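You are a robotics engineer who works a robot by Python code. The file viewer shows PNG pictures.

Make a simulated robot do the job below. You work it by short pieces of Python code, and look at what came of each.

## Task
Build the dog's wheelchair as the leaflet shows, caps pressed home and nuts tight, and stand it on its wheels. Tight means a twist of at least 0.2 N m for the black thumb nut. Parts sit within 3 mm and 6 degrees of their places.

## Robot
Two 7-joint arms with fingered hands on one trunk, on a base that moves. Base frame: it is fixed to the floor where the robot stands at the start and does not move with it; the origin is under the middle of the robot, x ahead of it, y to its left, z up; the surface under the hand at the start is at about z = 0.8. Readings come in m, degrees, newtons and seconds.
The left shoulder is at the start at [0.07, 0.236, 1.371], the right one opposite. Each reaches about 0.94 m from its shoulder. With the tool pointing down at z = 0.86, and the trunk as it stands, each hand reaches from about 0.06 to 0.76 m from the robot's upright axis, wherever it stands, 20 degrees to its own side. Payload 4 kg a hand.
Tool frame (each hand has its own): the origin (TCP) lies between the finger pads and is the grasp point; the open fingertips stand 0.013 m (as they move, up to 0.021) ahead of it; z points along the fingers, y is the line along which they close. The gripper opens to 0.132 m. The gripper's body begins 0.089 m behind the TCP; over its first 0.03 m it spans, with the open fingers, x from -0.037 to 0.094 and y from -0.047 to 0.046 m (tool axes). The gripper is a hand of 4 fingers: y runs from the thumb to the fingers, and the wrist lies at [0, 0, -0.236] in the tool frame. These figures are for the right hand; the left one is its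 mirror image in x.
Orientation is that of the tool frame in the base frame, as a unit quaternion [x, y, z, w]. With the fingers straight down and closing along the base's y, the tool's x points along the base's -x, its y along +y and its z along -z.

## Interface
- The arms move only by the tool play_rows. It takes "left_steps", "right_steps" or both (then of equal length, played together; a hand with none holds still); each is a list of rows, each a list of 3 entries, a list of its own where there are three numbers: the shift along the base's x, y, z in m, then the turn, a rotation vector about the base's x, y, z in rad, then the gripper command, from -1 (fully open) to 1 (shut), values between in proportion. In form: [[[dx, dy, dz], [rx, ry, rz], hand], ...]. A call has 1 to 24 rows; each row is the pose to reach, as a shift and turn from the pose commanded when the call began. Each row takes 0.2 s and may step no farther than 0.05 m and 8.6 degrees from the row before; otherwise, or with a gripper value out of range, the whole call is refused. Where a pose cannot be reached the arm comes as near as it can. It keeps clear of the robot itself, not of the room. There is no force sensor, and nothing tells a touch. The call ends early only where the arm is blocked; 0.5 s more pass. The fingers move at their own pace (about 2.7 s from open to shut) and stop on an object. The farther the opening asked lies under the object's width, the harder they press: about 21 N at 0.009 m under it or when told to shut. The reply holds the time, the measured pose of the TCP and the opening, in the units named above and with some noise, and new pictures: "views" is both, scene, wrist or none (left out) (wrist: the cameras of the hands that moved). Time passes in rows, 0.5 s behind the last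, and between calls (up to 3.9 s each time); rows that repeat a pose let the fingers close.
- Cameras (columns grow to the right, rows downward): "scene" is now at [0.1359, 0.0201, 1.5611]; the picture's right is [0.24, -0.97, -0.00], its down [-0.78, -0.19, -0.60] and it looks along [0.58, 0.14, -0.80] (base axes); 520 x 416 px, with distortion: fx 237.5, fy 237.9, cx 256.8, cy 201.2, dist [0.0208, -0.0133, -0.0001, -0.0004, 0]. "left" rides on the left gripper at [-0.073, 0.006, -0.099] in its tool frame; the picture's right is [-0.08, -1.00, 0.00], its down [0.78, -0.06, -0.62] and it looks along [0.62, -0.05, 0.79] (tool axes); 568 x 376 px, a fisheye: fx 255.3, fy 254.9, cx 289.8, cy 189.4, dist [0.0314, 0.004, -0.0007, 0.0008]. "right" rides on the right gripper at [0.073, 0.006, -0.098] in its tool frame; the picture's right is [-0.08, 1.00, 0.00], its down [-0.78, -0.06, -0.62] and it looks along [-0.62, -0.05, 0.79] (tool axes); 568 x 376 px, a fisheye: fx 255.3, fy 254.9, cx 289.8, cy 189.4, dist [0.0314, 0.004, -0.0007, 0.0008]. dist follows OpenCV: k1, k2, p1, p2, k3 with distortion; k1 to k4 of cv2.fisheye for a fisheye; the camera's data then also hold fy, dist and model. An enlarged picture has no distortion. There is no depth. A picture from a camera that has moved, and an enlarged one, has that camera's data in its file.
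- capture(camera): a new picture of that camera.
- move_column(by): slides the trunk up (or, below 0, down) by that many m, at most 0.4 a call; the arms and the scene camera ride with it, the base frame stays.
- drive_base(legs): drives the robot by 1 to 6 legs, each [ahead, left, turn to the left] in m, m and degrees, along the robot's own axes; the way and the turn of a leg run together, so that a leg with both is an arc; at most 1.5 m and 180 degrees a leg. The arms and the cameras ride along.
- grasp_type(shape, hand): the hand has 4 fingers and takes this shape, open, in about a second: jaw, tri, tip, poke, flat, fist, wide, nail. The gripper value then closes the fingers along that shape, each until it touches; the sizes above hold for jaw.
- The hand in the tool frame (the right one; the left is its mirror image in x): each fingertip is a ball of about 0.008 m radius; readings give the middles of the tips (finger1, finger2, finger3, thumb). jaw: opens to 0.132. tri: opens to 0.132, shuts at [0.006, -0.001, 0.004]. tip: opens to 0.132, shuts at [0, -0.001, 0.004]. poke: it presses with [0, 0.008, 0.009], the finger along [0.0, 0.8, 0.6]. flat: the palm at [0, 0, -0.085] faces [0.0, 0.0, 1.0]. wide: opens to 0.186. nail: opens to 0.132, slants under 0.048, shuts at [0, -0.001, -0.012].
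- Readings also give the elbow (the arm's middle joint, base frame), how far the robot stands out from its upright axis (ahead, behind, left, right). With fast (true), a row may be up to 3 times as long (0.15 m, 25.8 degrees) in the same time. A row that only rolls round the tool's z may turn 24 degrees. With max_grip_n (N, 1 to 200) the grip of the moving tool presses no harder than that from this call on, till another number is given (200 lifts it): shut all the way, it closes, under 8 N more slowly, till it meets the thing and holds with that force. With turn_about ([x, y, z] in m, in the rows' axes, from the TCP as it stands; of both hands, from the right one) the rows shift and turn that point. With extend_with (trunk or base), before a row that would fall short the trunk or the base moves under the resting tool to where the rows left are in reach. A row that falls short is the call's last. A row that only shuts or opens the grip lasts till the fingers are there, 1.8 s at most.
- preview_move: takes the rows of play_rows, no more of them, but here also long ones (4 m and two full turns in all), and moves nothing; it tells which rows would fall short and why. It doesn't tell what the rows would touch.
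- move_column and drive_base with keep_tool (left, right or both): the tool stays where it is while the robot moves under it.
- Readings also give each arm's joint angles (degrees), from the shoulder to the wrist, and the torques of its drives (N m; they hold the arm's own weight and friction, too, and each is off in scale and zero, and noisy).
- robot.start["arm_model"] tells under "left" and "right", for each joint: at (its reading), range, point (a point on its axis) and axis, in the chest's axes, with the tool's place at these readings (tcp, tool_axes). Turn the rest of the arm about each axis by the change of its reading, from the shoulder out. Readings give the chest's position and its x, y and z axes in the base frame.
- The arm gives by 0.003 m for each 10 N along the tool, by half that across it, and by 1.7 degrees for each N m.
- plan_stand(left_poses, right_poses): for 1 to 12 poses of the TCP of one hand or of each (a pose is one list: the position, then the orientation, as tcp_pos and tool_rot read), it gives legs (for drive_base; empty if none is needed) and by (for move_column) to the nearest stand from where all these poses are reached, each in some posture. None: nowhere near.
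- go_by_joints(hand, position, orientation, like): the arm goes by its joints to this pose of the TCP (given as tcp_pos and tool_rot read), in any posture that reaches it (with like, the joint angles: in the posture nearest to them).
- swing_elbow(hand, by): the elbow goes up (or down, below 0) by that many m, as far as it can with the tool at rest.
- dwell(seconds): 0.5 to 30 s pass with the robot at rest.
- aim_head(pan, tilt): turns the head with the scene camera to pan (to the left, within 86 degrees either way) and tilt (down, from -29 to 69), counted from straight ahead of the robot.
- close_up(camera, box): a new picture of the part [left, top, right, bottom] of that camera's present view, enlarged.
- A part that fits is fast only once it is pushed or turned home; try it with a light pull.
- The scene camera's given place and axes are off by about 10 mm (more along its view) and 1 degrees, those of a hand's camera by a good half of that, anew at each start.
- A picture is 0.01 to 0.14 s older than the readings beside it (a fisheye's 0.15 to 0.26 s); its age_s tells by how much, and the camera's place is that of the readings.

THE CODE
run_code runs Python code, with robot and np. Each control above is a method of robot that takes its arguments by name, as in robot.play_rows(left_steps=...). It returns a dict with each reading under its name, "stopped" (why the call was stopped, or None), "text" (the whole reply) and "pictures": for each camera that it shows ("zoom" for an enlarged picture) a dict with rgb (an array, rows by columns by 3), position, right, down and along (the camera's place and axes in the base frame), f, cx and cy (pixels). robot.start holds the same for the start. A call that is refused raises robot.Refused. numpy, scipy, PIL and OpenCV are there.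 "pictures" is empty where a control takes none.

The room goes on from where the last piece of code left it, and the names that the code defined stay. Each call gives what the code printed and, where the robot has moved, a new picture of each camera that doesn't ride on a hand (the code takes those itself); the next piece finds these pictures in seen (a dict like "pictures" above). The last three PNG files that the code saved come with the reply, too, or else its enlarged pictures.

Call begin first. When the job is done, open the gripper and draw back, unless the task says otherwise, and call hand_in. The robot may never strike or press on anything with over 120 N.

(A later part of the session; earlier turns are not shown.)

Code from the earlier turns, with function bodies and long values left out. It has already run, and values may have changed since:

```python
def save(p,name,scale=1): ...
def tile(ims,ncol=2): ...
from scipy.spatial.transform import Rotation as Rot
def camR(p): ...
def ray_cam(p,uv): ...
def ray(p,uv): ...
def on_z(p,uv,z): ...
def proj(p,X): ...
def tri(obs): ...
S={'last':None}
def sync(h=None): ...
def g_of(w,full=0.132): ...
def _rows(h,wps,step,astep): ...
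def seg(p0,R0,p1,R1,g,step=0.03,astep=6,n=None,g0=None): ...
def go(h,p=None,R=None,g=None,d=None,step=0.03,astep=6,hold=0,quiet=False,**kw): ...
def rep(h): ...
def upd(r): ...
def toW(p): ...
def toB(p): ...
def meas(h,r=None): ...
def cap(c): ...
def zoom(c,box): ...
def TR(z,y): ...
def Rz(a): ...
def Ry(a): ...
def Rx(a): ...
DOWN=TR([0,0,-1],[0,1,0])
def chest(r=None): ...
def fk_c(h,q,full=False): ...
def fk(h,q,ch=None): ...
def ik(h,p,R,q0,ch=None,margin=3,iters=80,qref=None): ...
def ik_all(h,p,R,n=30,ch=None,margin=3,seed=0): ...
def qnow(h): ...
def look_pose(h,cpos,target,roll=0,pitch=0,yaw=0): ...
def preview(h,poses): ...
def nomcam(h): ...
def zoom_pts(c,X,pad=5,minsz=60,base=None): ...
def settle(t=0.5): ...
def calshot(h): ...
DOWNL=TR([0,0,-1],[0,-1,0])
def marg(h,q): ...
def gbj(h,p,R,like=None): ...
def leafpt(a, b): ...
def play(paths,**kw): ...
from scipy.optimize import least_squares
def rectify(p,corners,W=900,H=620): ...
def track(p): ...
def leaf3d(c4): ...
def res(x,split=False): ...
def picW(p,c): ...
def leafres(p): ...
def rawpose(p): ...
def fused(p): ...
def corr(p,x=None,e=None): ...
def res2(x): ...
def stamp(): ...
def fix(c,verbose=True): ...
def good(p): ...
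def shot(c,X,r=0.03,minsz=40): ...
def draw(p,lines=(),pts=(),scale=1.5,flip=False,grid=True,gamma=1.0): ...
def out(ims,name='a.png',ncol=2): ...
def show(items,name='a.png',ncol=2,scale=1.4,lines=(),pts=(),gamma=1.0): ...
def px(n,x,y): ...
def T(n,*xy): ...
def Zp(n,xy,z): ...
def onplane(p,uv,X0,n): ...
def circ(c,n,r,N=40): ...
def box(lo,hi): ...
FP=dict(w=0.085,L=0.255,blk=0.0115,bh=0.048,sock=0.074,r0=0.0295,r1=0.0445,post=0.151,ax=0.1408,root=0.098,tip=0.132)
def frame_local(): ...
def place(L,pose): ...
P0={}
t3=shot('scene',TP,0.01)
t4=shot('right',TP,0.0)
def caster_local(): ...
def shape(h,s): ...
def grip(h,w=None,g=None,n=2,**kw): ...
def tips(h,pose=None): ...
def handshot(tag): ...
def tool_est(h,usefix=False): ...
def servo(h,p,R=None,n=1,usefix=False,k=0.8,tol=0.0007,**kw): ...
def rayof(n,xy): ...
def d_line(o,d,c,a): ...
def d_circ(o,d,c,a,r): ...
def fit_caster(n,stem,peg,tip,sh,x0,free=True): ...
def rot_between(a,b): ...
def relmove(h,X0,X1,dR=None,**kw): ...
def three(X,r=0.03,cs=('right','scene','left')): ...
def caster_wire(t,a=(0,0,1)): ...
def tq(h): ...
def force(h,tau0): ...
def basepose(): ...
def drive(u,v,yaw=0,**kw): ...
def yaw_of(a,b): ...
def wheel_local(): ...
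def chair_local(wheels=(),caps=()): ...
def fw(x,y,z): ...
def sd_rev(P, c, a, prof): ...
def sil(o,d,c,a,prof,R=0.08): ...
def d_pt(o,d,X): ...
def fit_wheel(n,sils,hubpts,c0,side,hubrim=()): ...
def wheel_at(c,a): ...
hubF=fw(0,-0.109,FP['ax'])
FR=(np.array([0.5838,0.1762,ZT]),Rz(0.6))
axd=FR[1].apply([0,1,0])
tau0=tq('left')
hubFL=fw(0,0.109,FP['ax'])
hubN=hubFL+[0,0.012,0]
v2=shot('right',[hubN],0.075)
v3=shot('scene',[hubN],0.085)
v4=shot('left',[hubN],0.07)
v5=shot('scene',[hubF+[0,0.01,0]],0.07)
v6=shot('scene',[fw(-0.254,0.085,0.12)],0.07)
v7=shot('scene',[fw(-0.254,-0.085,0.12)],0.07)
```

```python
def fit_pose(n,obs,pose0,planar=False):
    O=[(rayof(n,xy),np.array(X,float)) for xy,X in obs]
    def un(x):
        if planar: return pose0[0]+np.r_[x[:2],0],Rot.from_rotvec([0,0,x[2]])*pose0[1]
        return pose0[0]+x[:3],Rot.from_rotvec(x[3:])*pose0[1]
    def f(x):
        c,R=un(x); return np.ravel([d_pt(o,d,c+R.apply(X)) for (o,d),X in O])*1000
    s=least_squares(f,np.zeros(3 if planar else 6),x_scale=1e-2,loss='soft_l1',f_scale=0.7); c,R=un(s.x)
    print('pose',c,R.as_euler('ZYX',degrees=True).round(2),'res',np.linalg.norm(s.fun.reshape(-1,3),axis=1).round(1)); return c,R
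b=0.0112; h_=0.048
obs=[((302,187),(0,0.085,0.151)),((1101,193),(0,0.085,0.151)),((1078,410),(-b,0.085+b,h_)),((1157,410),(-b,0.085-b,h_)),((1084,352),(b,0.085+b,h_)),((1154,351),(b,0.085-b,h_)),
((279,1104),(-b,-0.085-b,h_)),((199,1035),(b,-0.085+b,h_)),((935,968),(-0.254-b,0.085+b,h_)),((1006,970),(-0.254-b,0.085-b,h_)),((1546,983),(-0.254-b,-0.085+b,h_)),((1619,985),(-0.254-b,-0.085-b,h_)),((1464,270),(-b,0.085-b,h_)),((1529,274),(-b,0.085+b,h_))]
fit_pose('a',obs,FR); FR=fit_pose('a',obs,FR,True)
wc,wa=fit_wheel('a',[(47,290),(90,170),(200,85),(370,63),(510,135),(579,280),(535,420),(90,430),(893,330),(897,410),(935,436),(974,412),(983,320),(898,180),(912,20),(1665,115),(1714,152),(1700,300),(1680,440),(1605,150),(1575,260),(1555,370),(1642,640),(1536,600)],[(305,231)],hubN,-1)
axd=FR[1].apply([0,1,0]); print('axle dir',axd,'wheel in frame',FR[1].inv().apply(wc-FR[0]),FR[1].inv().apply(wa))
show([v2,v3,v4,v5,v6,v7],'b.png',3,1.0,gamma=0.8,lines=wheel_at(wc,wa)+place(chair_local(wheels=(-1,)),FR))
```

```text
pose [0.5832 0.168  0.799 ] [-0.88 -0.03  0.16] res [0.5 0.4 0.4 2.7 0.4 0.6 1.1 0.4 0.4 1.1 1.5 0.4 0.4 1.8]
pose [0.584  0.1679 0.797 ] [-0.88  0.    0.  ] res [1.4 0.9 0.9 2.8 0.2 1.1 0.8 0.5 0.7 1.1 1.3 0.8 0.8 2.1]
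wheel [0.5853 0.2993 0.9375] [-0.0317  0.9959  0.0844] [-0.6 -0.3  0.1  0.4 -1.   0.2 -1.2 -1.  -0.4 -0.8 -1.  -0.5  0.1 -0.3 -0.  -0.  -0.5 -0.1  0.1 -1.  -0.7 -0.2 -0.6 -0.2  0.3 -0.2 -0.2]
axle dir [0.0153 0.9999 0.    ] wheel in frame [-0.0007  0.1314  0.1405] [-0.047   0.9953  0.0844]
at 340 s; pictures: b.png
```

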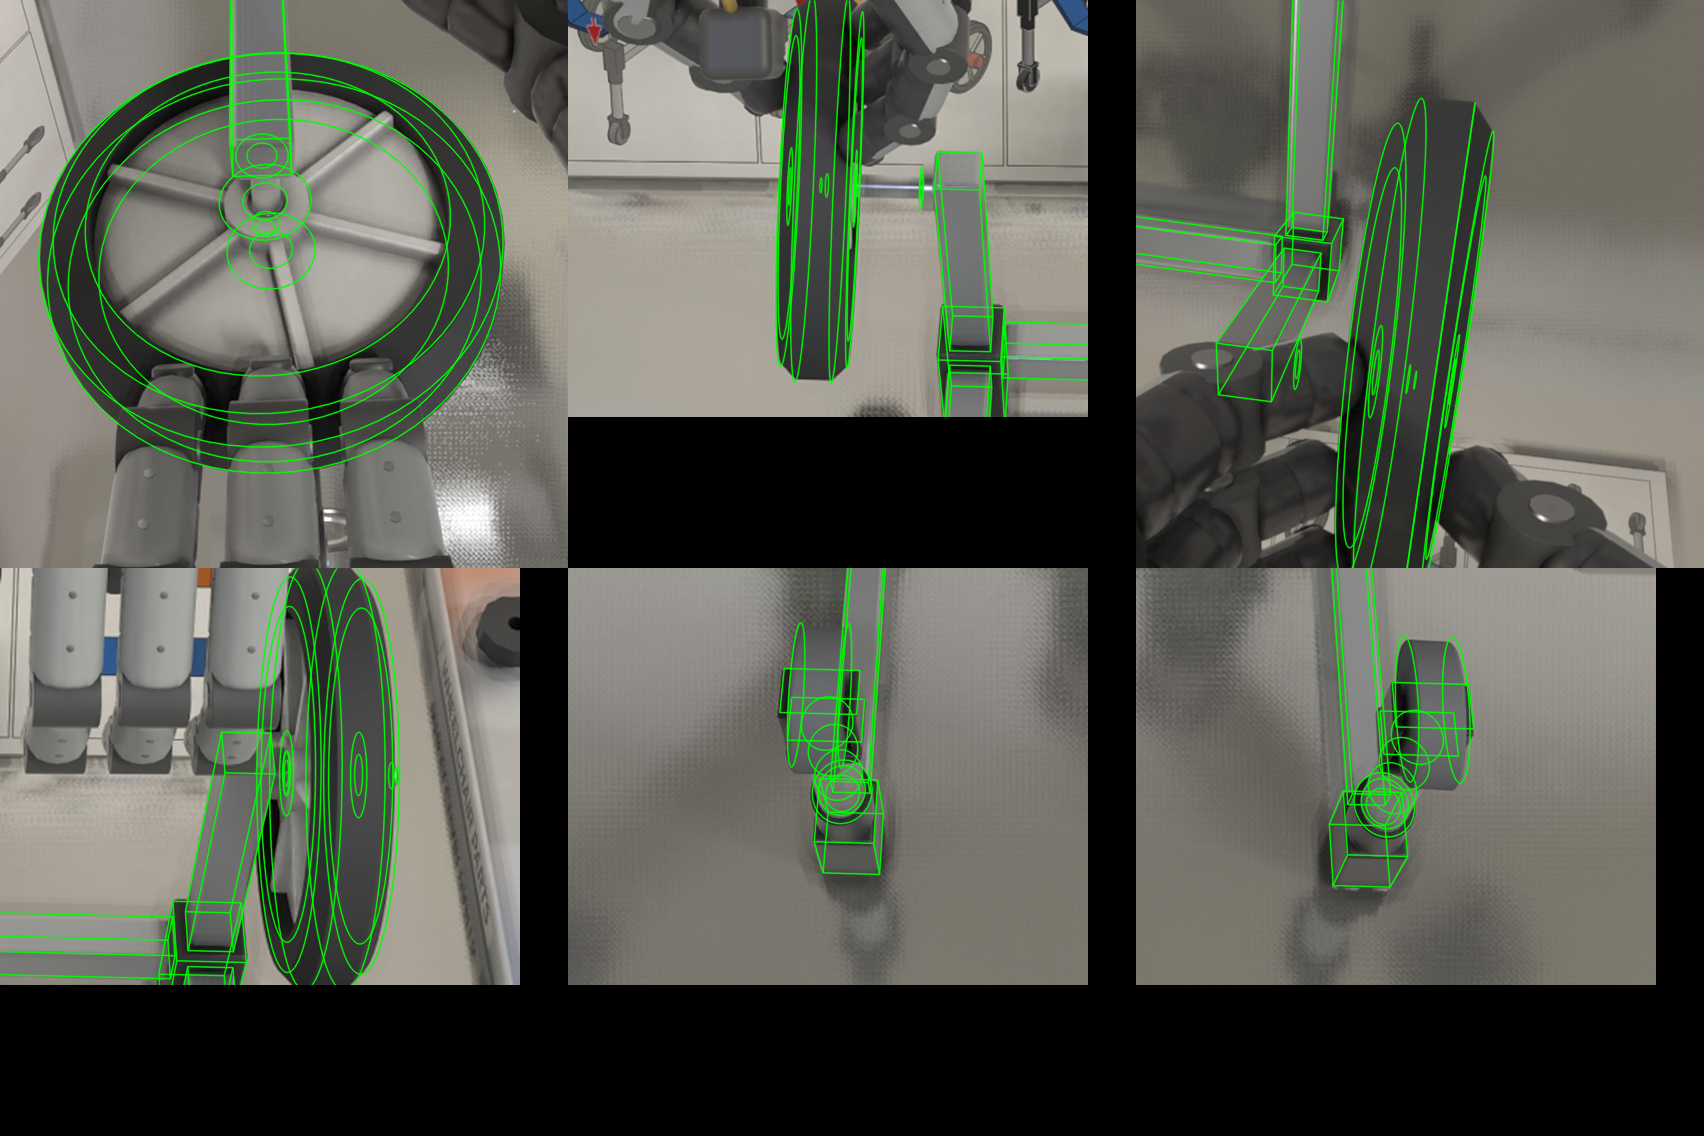

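```python
piv=wc-0.005*wa; tgt=fw(0,0.1314-0.005,FP['ax']-0.0003)
print(piv,tgt)
relmove('left',piv,tgt,rot_between(wa,axd),step=0.002,astep=1); settle(); fix('scene')
def trio(X): return [shot('right',[X],0.075),shot('scene',[X],0.085),shot('left',[X],0.07)]
A=trio(fw(0,0.1314,FP['ax'])); 
show(A,'a.png',3,1.15,gamma=0.8,lines=wheel_at(fw(0,0.1314,FP['ax']),axd)[:6]+place(frame_local(),FR))
```

```text
[0.5855 0.2943 0.9371] [0.5859 0.2942 0.9375]
left t 341.5 pos [0.5848 0.2985 1.0003] err mm [-1.6  0.2  1.9] rot err [-0.2  0.1  0.1] w 0.0181 q [104.2, 21.8, -122.8, 87.3, -54.6, 18.2, 65.8]
fix scene 55 [0.12 0.17 0.17] [-0.02  0.   -0.  ] rms 0.064
at 342 s; pictures: scene, a.png
```

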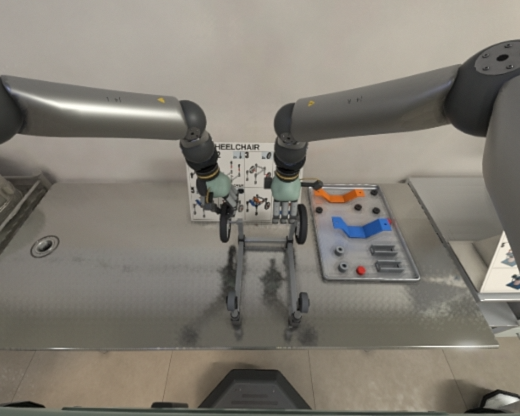

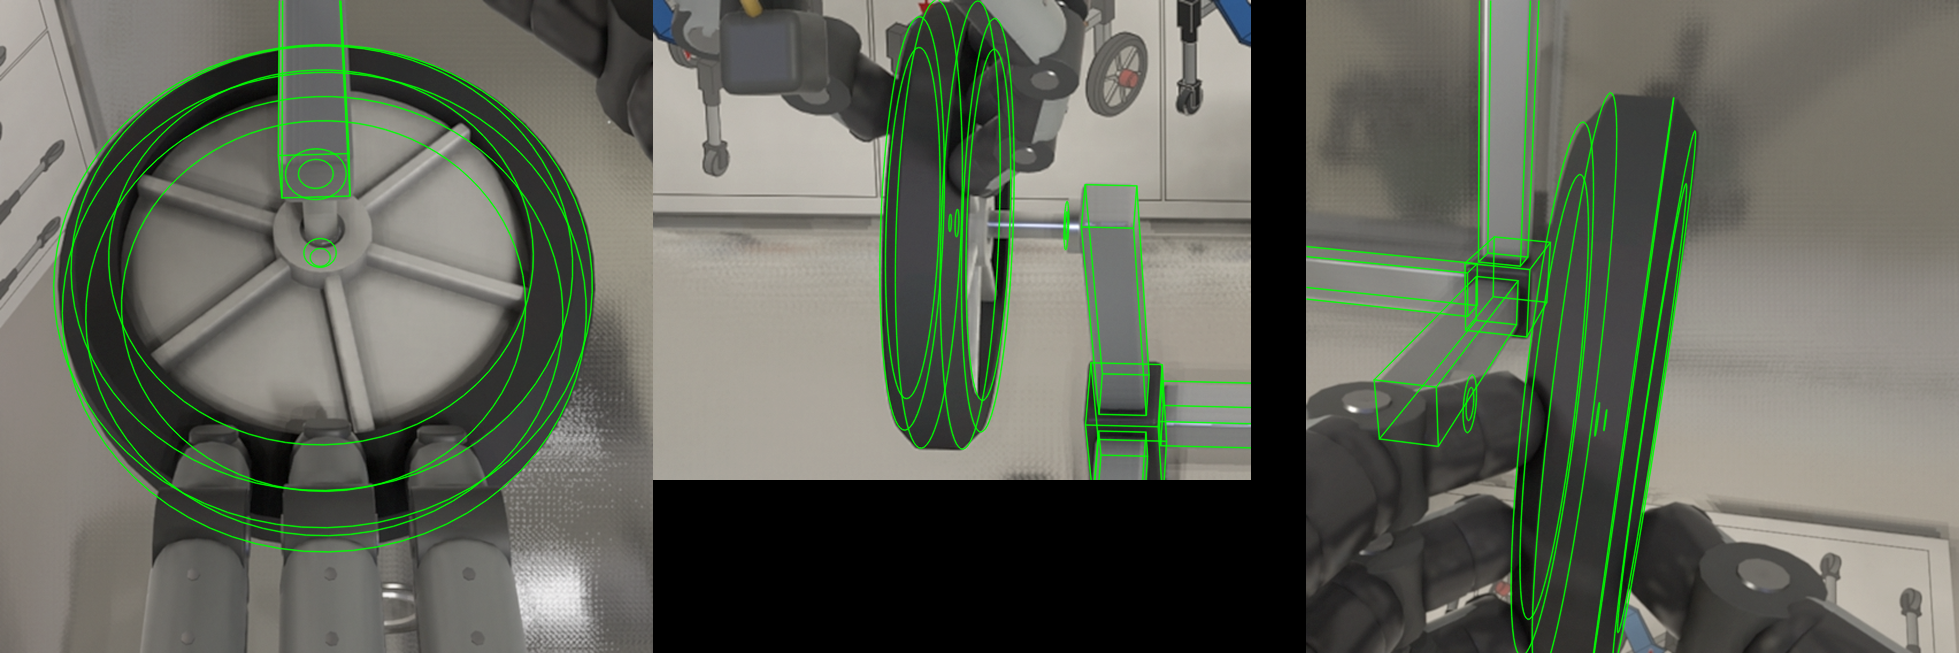

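```python
tau0=tq('left')
go('left',d=-0.007*axd,step=0.0015); print(force('left',tau0).round(1)); settle(); fix('scene')
c=fw(0,0.1244,FP['ax']); A=[shot('right',[c],0.025),shot('scene',[c],0.085),shot('left',[c],0.07)]
show(A,'a.png',3,1.15,gamma=0.8,lines=wheel_at(c,axd)[:6]+place(frame_local(),FR))
```

```text
left t 343.3 pos [0.5853 0.2927 0.9996] err mm [-1.1  1.4  1.2] rot err [-0.1  0.2  0.1] w 0.0181 q [104.0, 21.1, -122.5, 87.0, -54.8, 18.1, 66.2]
[-2.3  1.1  2.8]
fix scene 56 [0.14 0.22 0.21] [-0.02  0.01  0.  ] rms 0.069
at 344 s; pictures: scene, a.png
```

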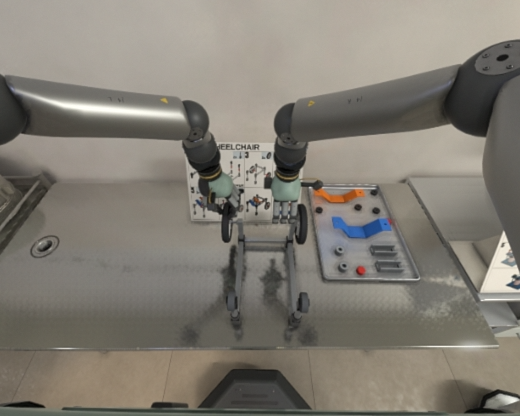

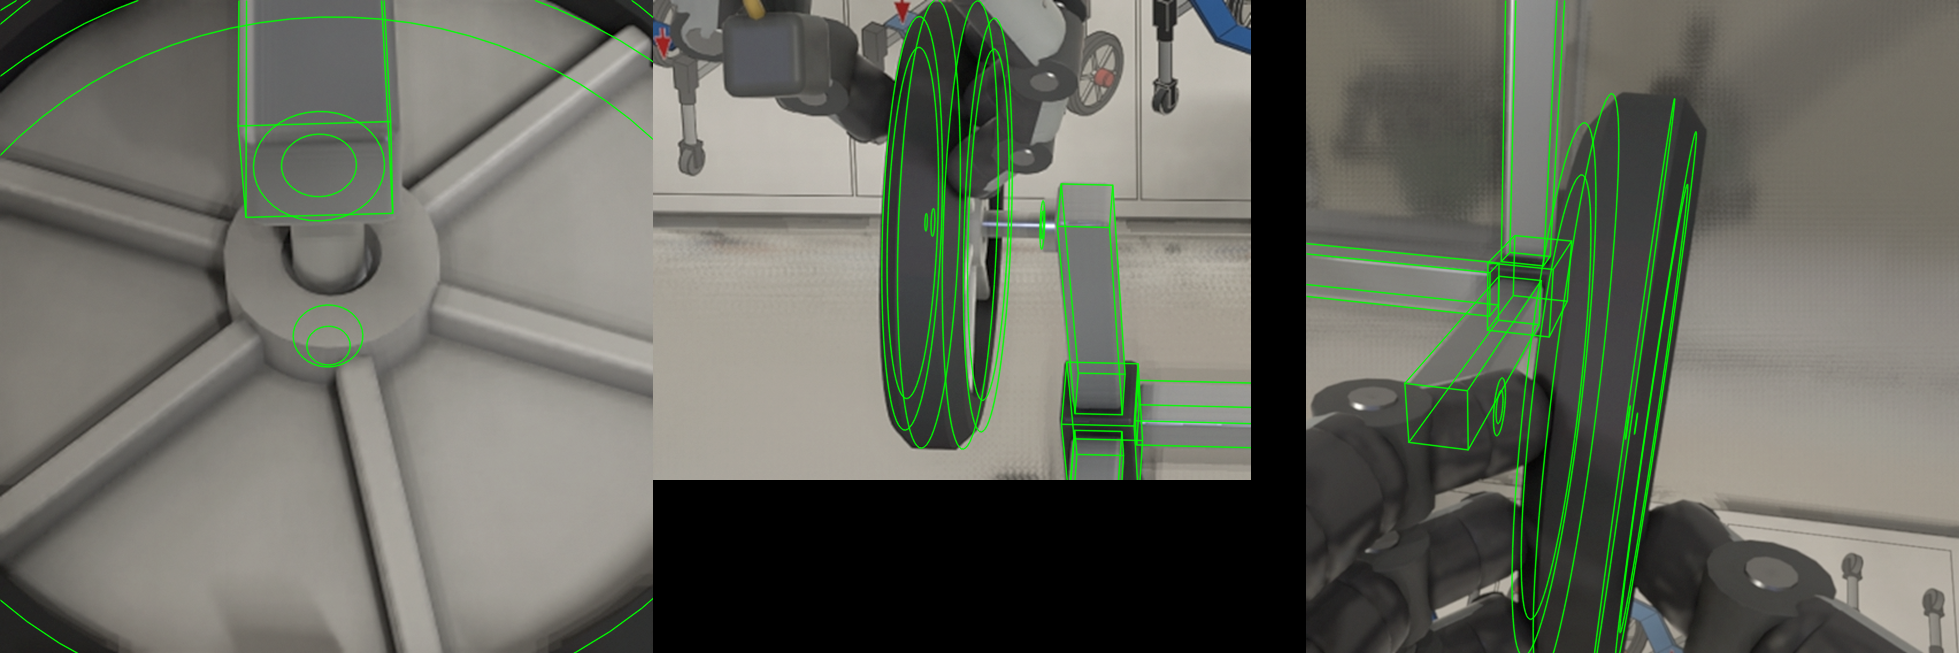

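```python
c=fw(0,0.1255,FP['ax'])
relmove('left',c,c+[0,0,-0.0008],Rx(-1.5),step=0.002,astep=1)
go('left',d=-0.009*axd,step=0.0015); print(force('left',tau0).round(1)); settle(); fix('scene')
c=fw(0,0.1165,FP['ax']); A=[shot('right',[c],0.025),shot('scene',[c],0.085),shot('left',[c],0.07)]
show(A,'a.png',3,1.15,gamma=0.8,lines=wheel_at(c,axd)[:6]+place(frame_local(),FR))
```

```text
left t 344.4 pos [0.5861 0.2943 1.0007] err mm [-0.3  1.5  3.1] rot err [-0.1  0.1  0.1] w 0.0182 q [103.7, 22.3, -122.2, 87.4, -53.9, 18.1, 65.9]
left t 345.9 pos [0.585  0.2843 0.9995] err mm [-1.1  0.5  1.9] rot err [-0.1  0.1  0.1] w 0.0181 q [103.3, 21.2, -121.7, 86.8, -54.1, 18.0, 66.4]
[-1.7  0.9 -0.1]
fix scene 57 [0.25 0.26 0.19] [-0.03  0.01  0.  ] rms 0.102
at 346 s; pictures: scene, a.png
```

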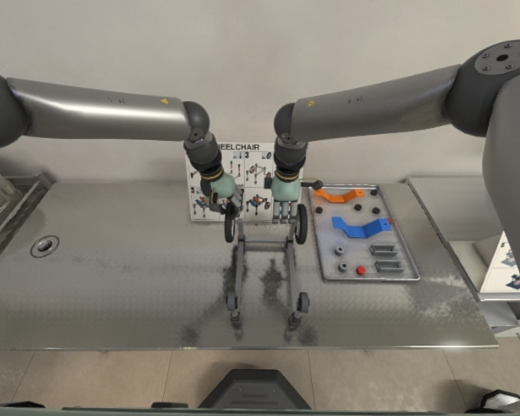

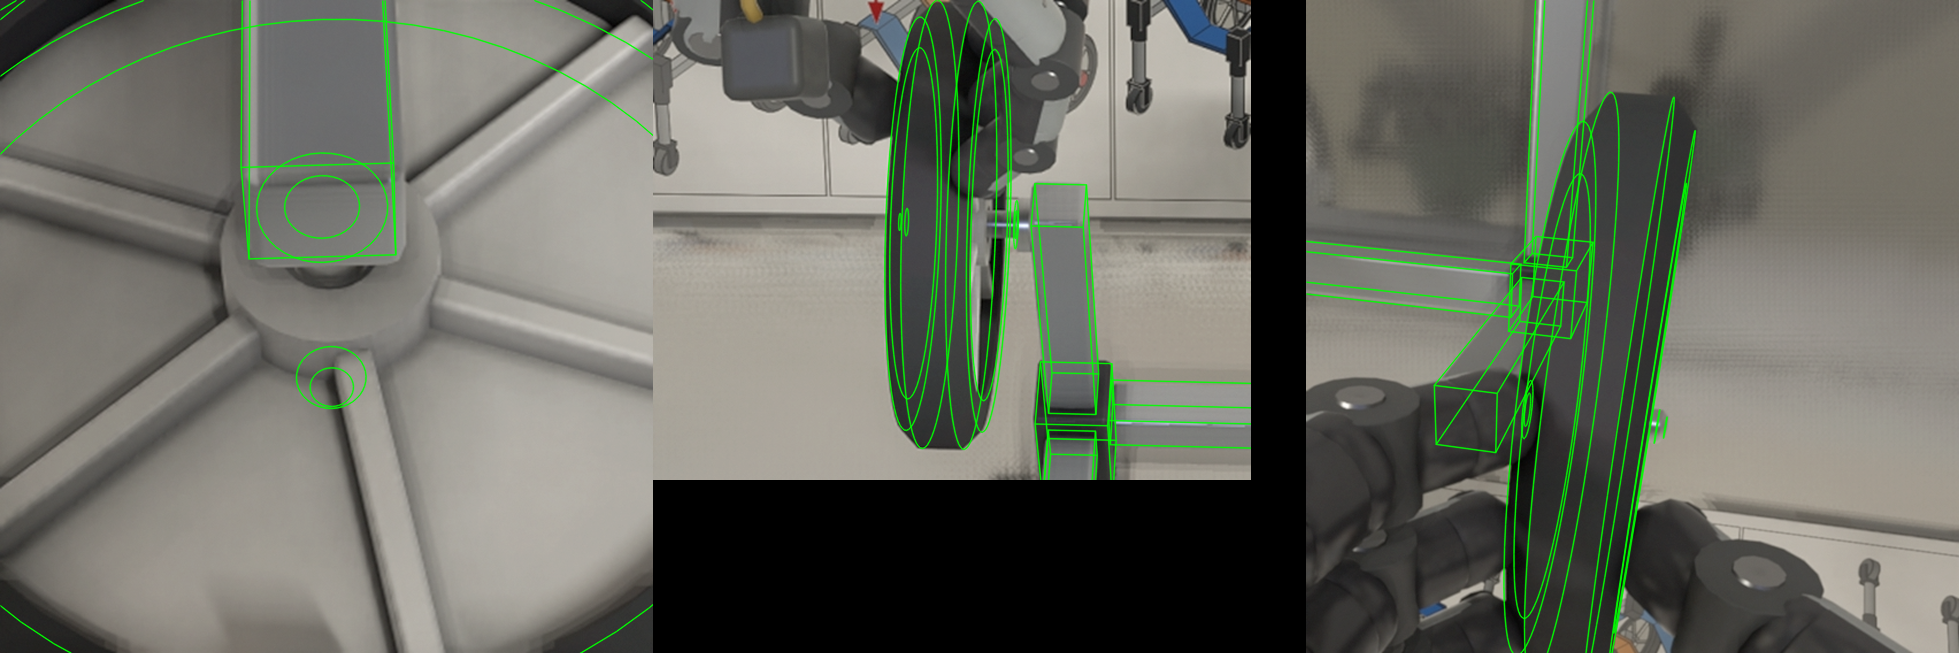

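```python
go('left',d=-0.008*axd,step=0.0015); print(force('left',tau0).round(1)); settle(); fix('scene')
c=fw(0,0.109,FP['ax']); A=[shot('scene',[c],0.02,minsz=30),shot('left',[c],0.07)]
grip('left',0.045,n=2); go('left',d=[0,0,0.07],step=0.015); go('left',[0.5,0.40,1.12],DOWNL)
go('right',d=[0,0,0.11],quiet=True); go('right',[0.47,-0.05,1.12],DOWN,astep=8); settle(); fix('scene')
A+=[shot('scene',[c],0.02,minsz=30),shot('scene',[fw(0,-0.109,FP['ax'])],0.02,minsz=30),shot('left',[c],0.07),shot('right',[fw(0,-0.109,FP['ax'])],0.07)]
show(A,'a.png',3,1.15,gamma=0.8,lines=wheel_at(c,axd)[:2]+wheel_at(fw(0,-0.109,FP['ax']),axd)[2:4]+place(frame_local(),FR))
```

```text
left t 347.9 pos [0.5857 0.2764 0.9985] err mm [-0.3  0.6  0.9] rot err [-0.1  0.1  0.1] w 0.0188 q [103.1, 20.2, -121.2, 86.4, -54.4, 18.0, 67.0]
[-0.4 -0.3  0.4]
fix scene 56 [0.18 0.2  0.25] [-0.02  0.   -0.  ] rms 0.069
left t 351.6 pos [0.5857 0.2753 1.0668] err mm [-0.3 -0.6 -0.8] rot err [-0.2  0.1 -0. ] w 0.0458 q [110.0, 21.4, -119.0, 88.7, -58.8, 23.1, 68.1]
left t 353.3 pos [0.5027 0.4005 1.121 ] err mm [2.7 0.5 1. ] rot err [-0.3  0.3  0. ] w 0.0458 q [122.9, 37.2, -121.1, 112.0, -71.0, 20.2, 71.2]
right t 357.7 pos [ 0.472  -0.0511  1.1187] err mm [ 2.  -1.1 -1.3] rot err [ 0.2 -0.1 -0.1] w 0.0459 q [123.0, 47.5, -119.8, 118.3, -75.5, 16.9, 67.1]
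fix scene 135 [ 0.49 -0.21  0.33] [-0.04 -0.02 -0.  ] rms 0.055
at 358 s; pictures: scene, a.png
```

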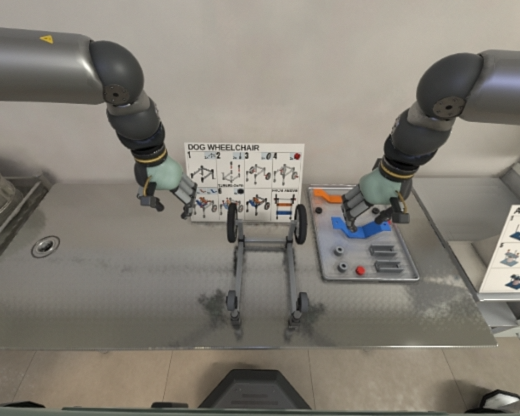

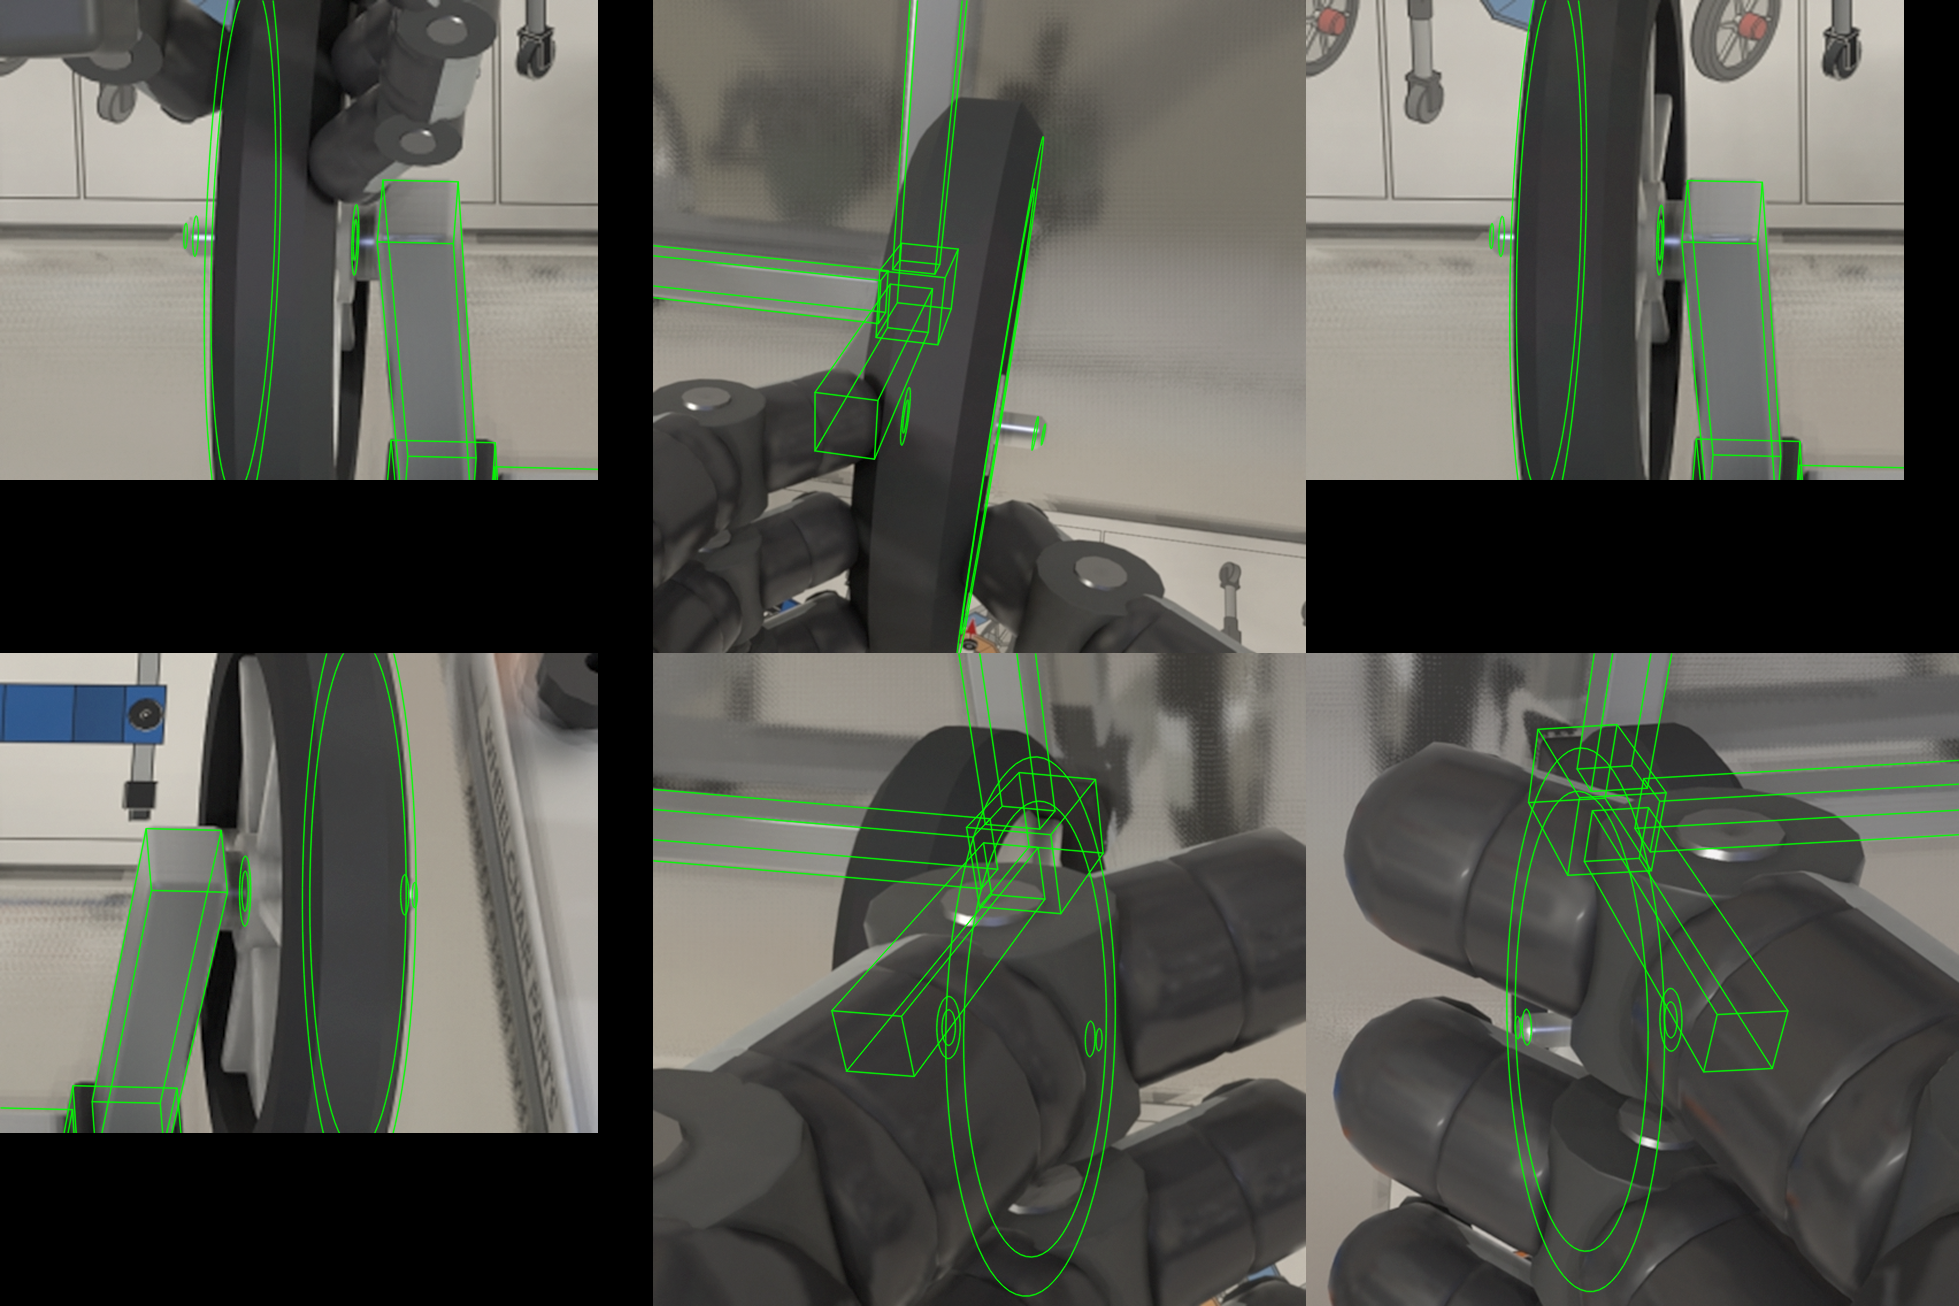

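```python
def chest_at(u,v,z): return np.array([u+0.0047,v,z]),Rot.identity()
def best(h,p,R,ch,n=14):
    sol=ik_all(h,p,R,n,ch); sol=[q for q in sol if q[2]<-20 and q[0]>30]
    if not sol: return None
    q=max(sol,key=lambda q:marg(h,q)); return np.round(q),round(marg(h,q)),fk(h,q,ch)[2][3].round(2)
for (u,z) in ((0,1.37),(0,1.25),(0.05,1.22)):
    ch=chest_at(u,0.168,z); print('base',u,z)
    for name,y in (('y up',[0,0,1]),('y far',[1,0,0]),('y near',[-1,0,0])):
        print('  ',name,best('right',[0.582,0.035,0.938],TR([0,1,0],y),ch))
    ch=chest_at(u,-0.08,z); print('   cap2',best('right',[0.6787,-0.3026,0.82],TR([0,0,-1],[1,0,0]),ch))
    print('   cap1',best('left',[0.4855,-0.1474,0.82],TR([0,0,-1],[1,0,0]),ch),best('left',[0.4855,-0.1474,0.82],TR([0,0,-1],[-1,0,0]),ch))
```

```text
base 0 1.37
   y up (array([ 55.,  21., -91.,  21., -48.,  91.,   7.]), 19, array([ 0.34, -0.16,  1.18]))
   y far (array([ 51.,  31., -87.,  39., -17.,  82., 126.]), 33, array([ 0.31, -0.22,  1.17]))
   y near (array([ 49.,  32., -90.,  41.,   2.,  81., -38.]), 34, array([ 0.31, -0.23,  1.17]))
   cap2 None
   cap1 None (array([  75.,   -7., -117.,   64.,  -62.,   -3.,  -16.]), 16, array([0.4 , 0.08, 1.27]))
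base 0 1.25
   y up (array([  66.,   43., -116.,   63.,   49.,   65.,   94.]), 31, array([ 0.32, -0.28,  1.13]))
   y far (array([ 56.,  48., -84.,  70., -10.,  68., 141.]), 31, array([ 0.29, -0.3 ,  1.11]))
   y near (array([ 55.,  48., -82.,  69., -15.,  68., -42.]), 47, array([ 0.28, -0.3 ,  1.11]))
   cap2 None
   cap1 (array([ 107.,  -14., -138.,   86.,  -39.,   20., -168.]), 4, array([0.39, 0.05, 1.32])) (array([  93.,   -5., -117.,   81.,  -64.,    7.,   -3.]), 18, array([0.41, 0.1 , 1.25]))
base 0.05 1.22
   y up (array([  77.,   52., -127.,   83.,   44.,   57.,   86.]), 20, array([ 0.34, -0.33,  1.15]))
   y far (array([ 37.,  50., -47.,  81., -52.,  56., 117.]), 32, array([ 0.28, -0.32,  1.04]))
   y near (array([ 48.,  56., -70.,  85., -22.,  60., -45.]), 55, array([ 0.29, -0.34,  1.08]))
   cap2 None
   cap1 (array([ 108.,   -9., -128.,   97.,  -47.,   14., -165.]), 7, array([0.45, 0.08, 1.31])) (array([  98.,   -3., -116.,   94.,  -63.,    6.,    7.]), 20, array([0.46, 0.11, 1.26]))
at 358 s; pictures: none, as the robot has not moved
```

```python
for (u,v,z) in ((0.05,-0.08,1.22),(0.05,0.1,1.22)):
    ch=chest_at(u,v,z)
    for a in (0,-45,-60,-75,-90): print(v,a,best('right',[0.6787,-0.3026,0.82],Rz(a)*DOWN,ch,10))
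go('right',[0.56,-0.22,1.03],DOWN,quiet=True); grip('right',0.12,n=2); settle(); fix('scene')
c2=np.array([0.6787,-0.3026,0.815]); c1=np.array([0.4855,-0.1474,0.815])
A=[shot('right',[c2],0.05),shot('right',[c1],0.05),shot('right',[[0.64,-0.175,0.83]],0.11)]
show(A+[t3,t4],'a.png',3,1.15,gamma=0.9)
```

```text
-0.08 0 (array([ 104.,   19., -139.,   74.,  -50.,   24.,   57.]), 8, array([ 0.45, -0.41,  1.28]))
-0.08 -45 None
-0.08 -60 None
-0.08 -75 None
-0.08 -90 None
0.1 0 (array([ 82.,  40., -91.,  53., -81.,  -1.,  13.]), 3, array([ 0.4 , -0.34,  1.18]))
0.1 -45 (array([ 82.,  40., -91.,  53., -81.,  -1.,  58.]), 3, array([ 0.4 , -0.34,  1.18]))
0.1 -60 None
0.1 -75 None
0.1 -90 None
fix scene 135 [ 0.54 -0.29  0.2 ] [-0.04 -0.02 -0.  ] rms 0.054
at 363 s; pictures: scene, a.png
```

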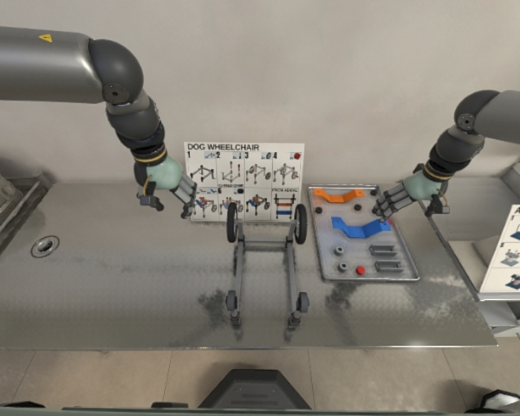

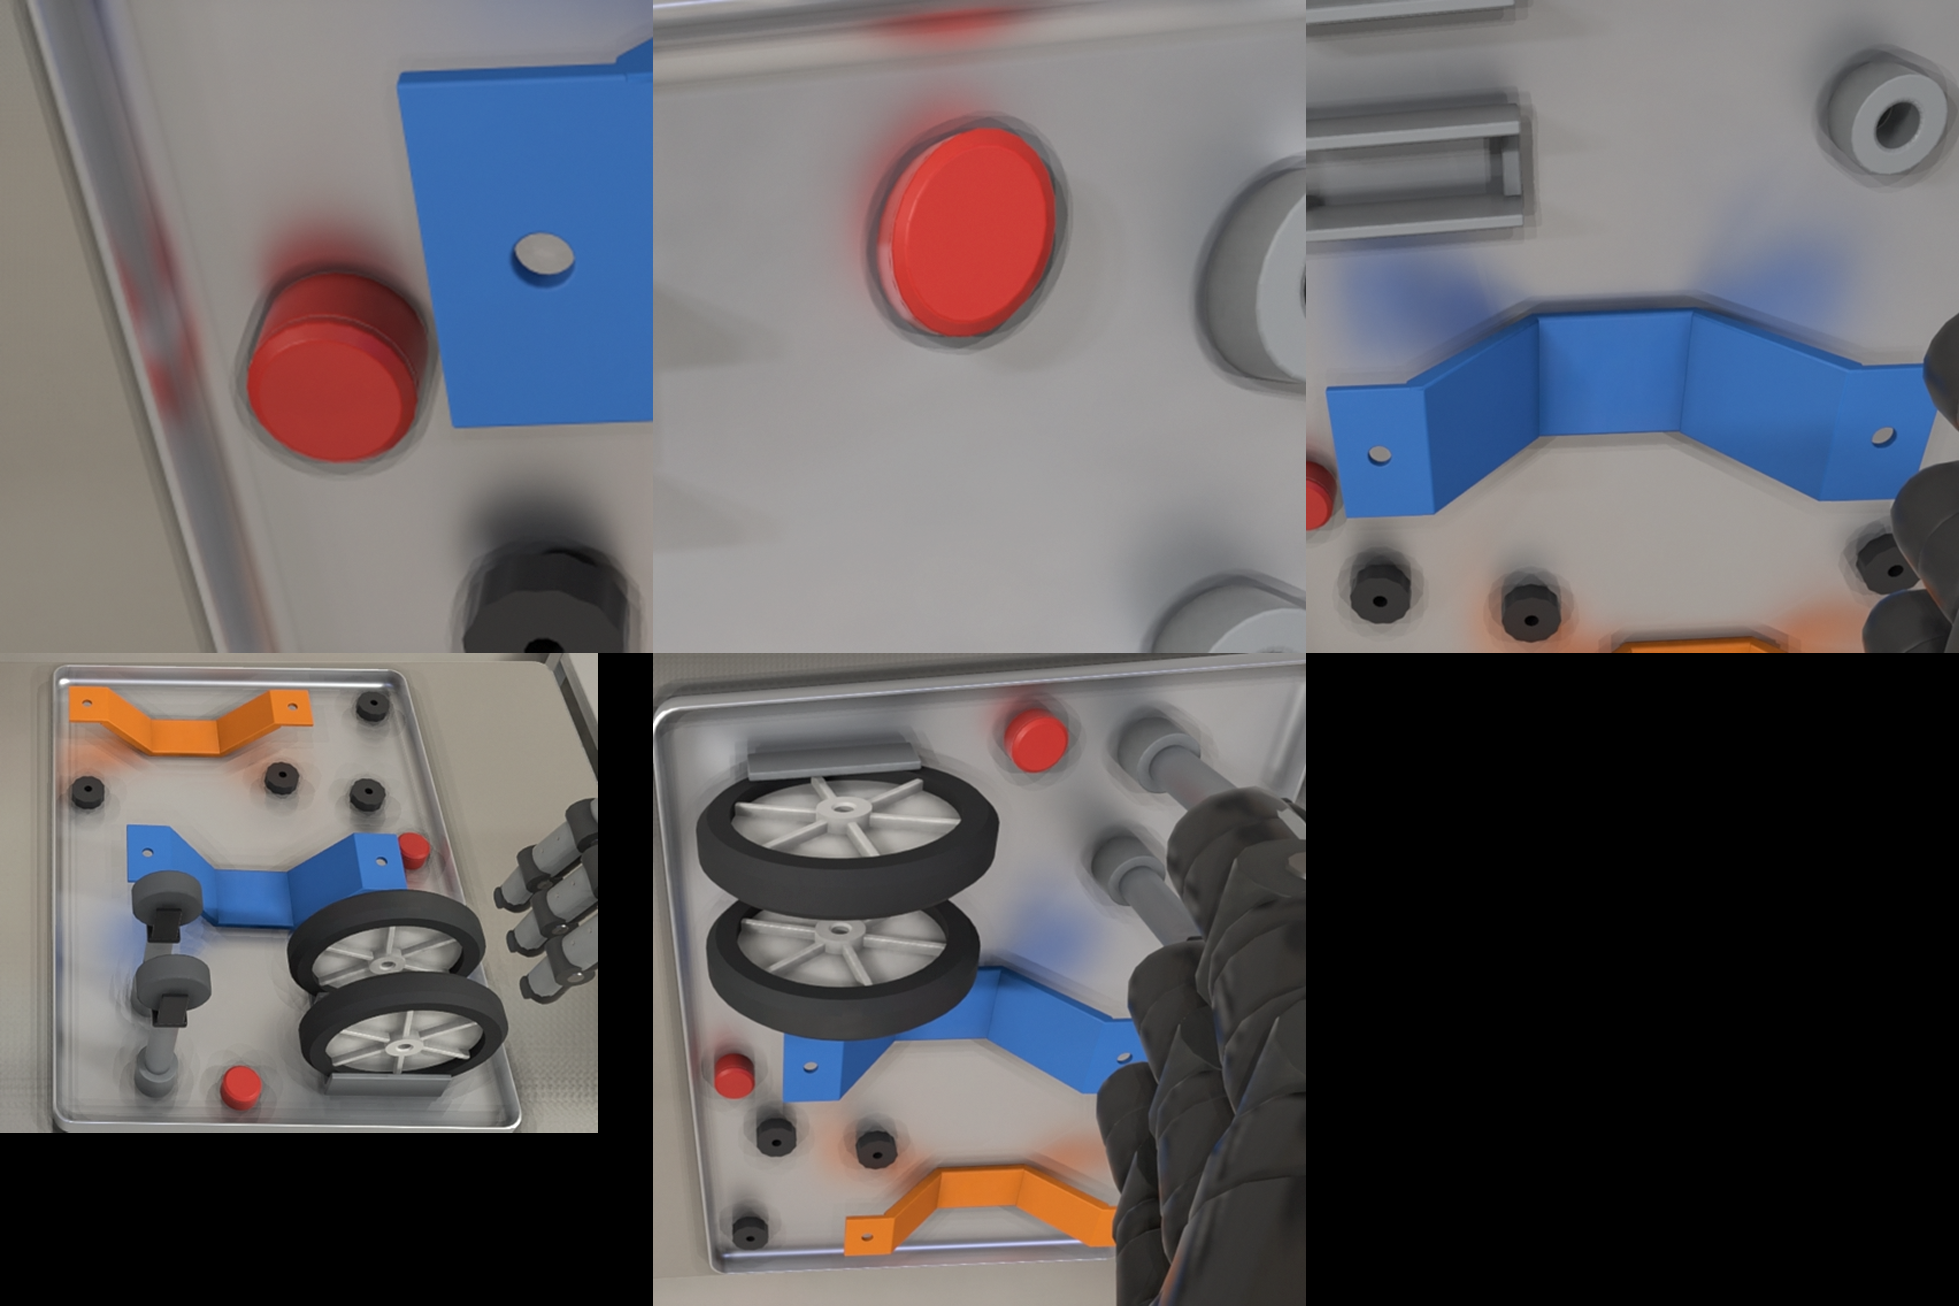

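```python
for n,xy in (('cap2',[(333,397),(414,845),(733,1083)]),('cap1',[(974,230),(242,1082),(1038,746)]),('bRfar',[(1348,516),(784,1101),(397,835),(454,427)]),('bRfold',[(1434,513),(838,1099),(354,834)]),('bLfold',[(1821,499),(168,826)]),('botR',[(1539,436),(289,871)]),('botL',[(1681,431),(217,870),(987,1038)]),('botLn',[(1693,313),(219,924),(1002,969)]),('holeR',[(544,260),(1379,456),(381,861),(810,1067)]),('holeL',[(1884,436),(148,853),(1124,1056)]),
   ('oRfar',[(846,1255),(310,691)]),('oRnear',[(846,1218),(313,726)]),('oRfold',[(893,1253),(272,691)]),('obotR',[(941,1174),(218,752)]),('obotRf',[(939,1208),(217,720)]),('obotL',[(1024,1170),(153,751)]),('trayFR',[(717,1266),(405,675)]),('trayNR',[(661,712),(517,1122)])):
    P0[n],e=T('a',*xy); print(n,P0[n],e)
print('rim',Zp('a',(60,100),0.82),Zp('a',(190,560),0.82),Zp('a',(800,10),0.82))
def cap_local(h=0.019,r=0.0125): return [circ((0,0,0),(0,0,1),r),circ((0,0,h-0.002),(0,0,1),r),circ((0,0,h),(0,0,1),r-0.0015)]
ZF=0.805
L=place(cap_local(),(np.r_[P0['cap1'][:2],ZF],Rz(0)))+place(cap_local(),(np.r_[P0['cap2'][:2],ZF],Rz(0)))
show(A+[t3,t4],'b.png',3,1.0,gamma=0.9,lines=L)
```

```text
cap2 [ 0.6825 -0.303   0.8202] [1.  0.8 0.2]
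cap1 [ 0.4844 -0.148   0.8206] [0.7 0.3 0.8]
bRfar [ 0.6579 -0.2737  0.867 ] [0.6 0.2 0.8 0.6]
bRfold [ 0.6598 -0.2431  0.8651] [0.5 0.4 0.5]
bLfold [ 0.6654 -0.1061  0.864 ] [0.2 0.2]
botR [ 0.658  -0.203   0.8184] [0.2 0.2]
botL [ 0.6603 -0.1479  0.8167] [1.  1.  0.4]
botLn [ 0.6138 -0.1453  0.8131] [0.9 0.9 0.3]
holeR [ 0.6359 -0.2589  0.8644] [0.3 0.  0.3 0.3]
holeL [ 0.6408 -0.0897  0.8643] [0.3 0.1 0.2]
oRfar [ 0.8104 -0.234   0.8576] [0.4 0.4]
oRnear [ 0.7792 -0.2336  0.8504] [0.5 0.5]
oRfold [ 0.8093 -0.2023  0.8583] [0.4 0.4]
obotR [ 0.785  -0.162   0.8095] [0.5 0.5]
obotRf [ 0.8132 -0.1625  0.8173] [0.4 0.4]
obotL [ 0.7815 -0.1063  0.8134] [0. 0.]
trayFR [ 0.8518 -0.326   0.8326] [2.4 2.4]
trayNR [ 0.4544 -0.3226  0.8289] [0.5 0.5]
rim [ 0.6309 -0.3305  0.82  ] [ 0.7125 -0.3316  0.82  ] [ 0.4562 -0.1758  0.82  ]
at 363 s; pictures: b.png
```

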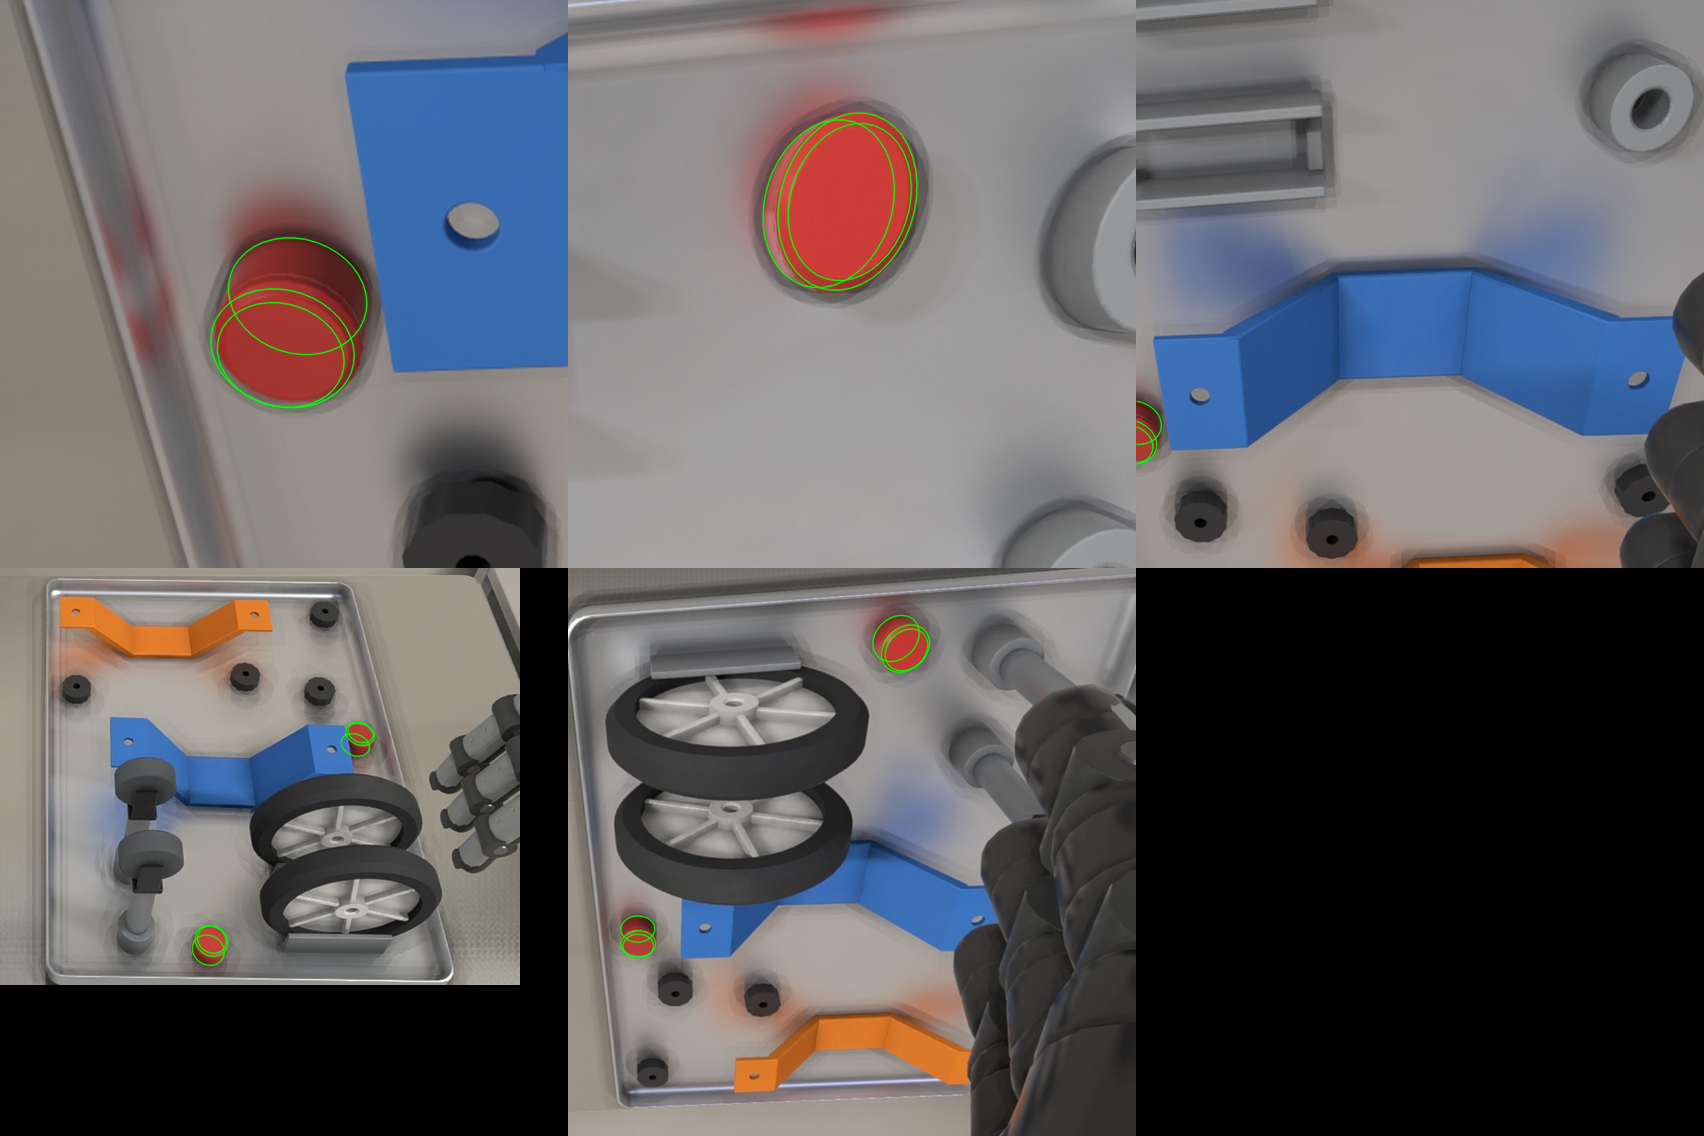

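```python
go('right',[0.47,-0.05,1.16],DOWN,quiet=True); go('left',[0.47,0.38,1.18],DOWNL,quiet=True)
drive(0.0,-0.08); drive(0.05,-0.08)
def column(by,**kw):
    r=upd(robot.move_column(by=by,**kw)); st=r['stopped']; settle(); sync(); print('column',st,chest()[0],S['last']['trunk travel left (down, up)'])
column(-0.10)
CAP2=np.array([0.682,-0.3028,ZF]); CAP1=np.array([0.4847,-0.1478,ZF])
R2=Rz(-80)*DOWN*Rx(-2); R1=Rz(15)*DOWNL*Rx(-2)
print(meas('left')[0],meas('right')[0])
print(preview('right',[(CAP2+[0,0,0.15],R2),(CAP2+[0,0,0.014],R2)])['text']); print(preview('left',[(CAP1+[0,0,0.25],R1),(CAP1+[0,0,0.014],R1)])['text'])
```

```text
drive None (array([ 0.0048, -0.0773]), -0.09999999999999964)
drive None (array([ 0.0549, -0.0836]), 0.09999999999999964)
column None [ 0.0539 -0.081   1.2618] [-0.741, 0.199]
[0.5177 0.1023 1.0807] [ 0.5196 -0.3284  1.0586]
every row is in reach
right fingertips at the last pose, as now bent (base frame): [[0.839, -0.189, 0.817], [0.837, -0.212, 0.817], [0.834, -0.235, 0.817], [0.699, -0.2, 0.813]]
every row is in reach
left fingertips at the last pose, as now bent (base frame): [[0.596, -0.035, 0.815], [0.619, -0.037, 0.815], [0.642, -0.036, 0.815], [0.619, 0.026, 0.815]]
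at 375 s; pictures: scene
```

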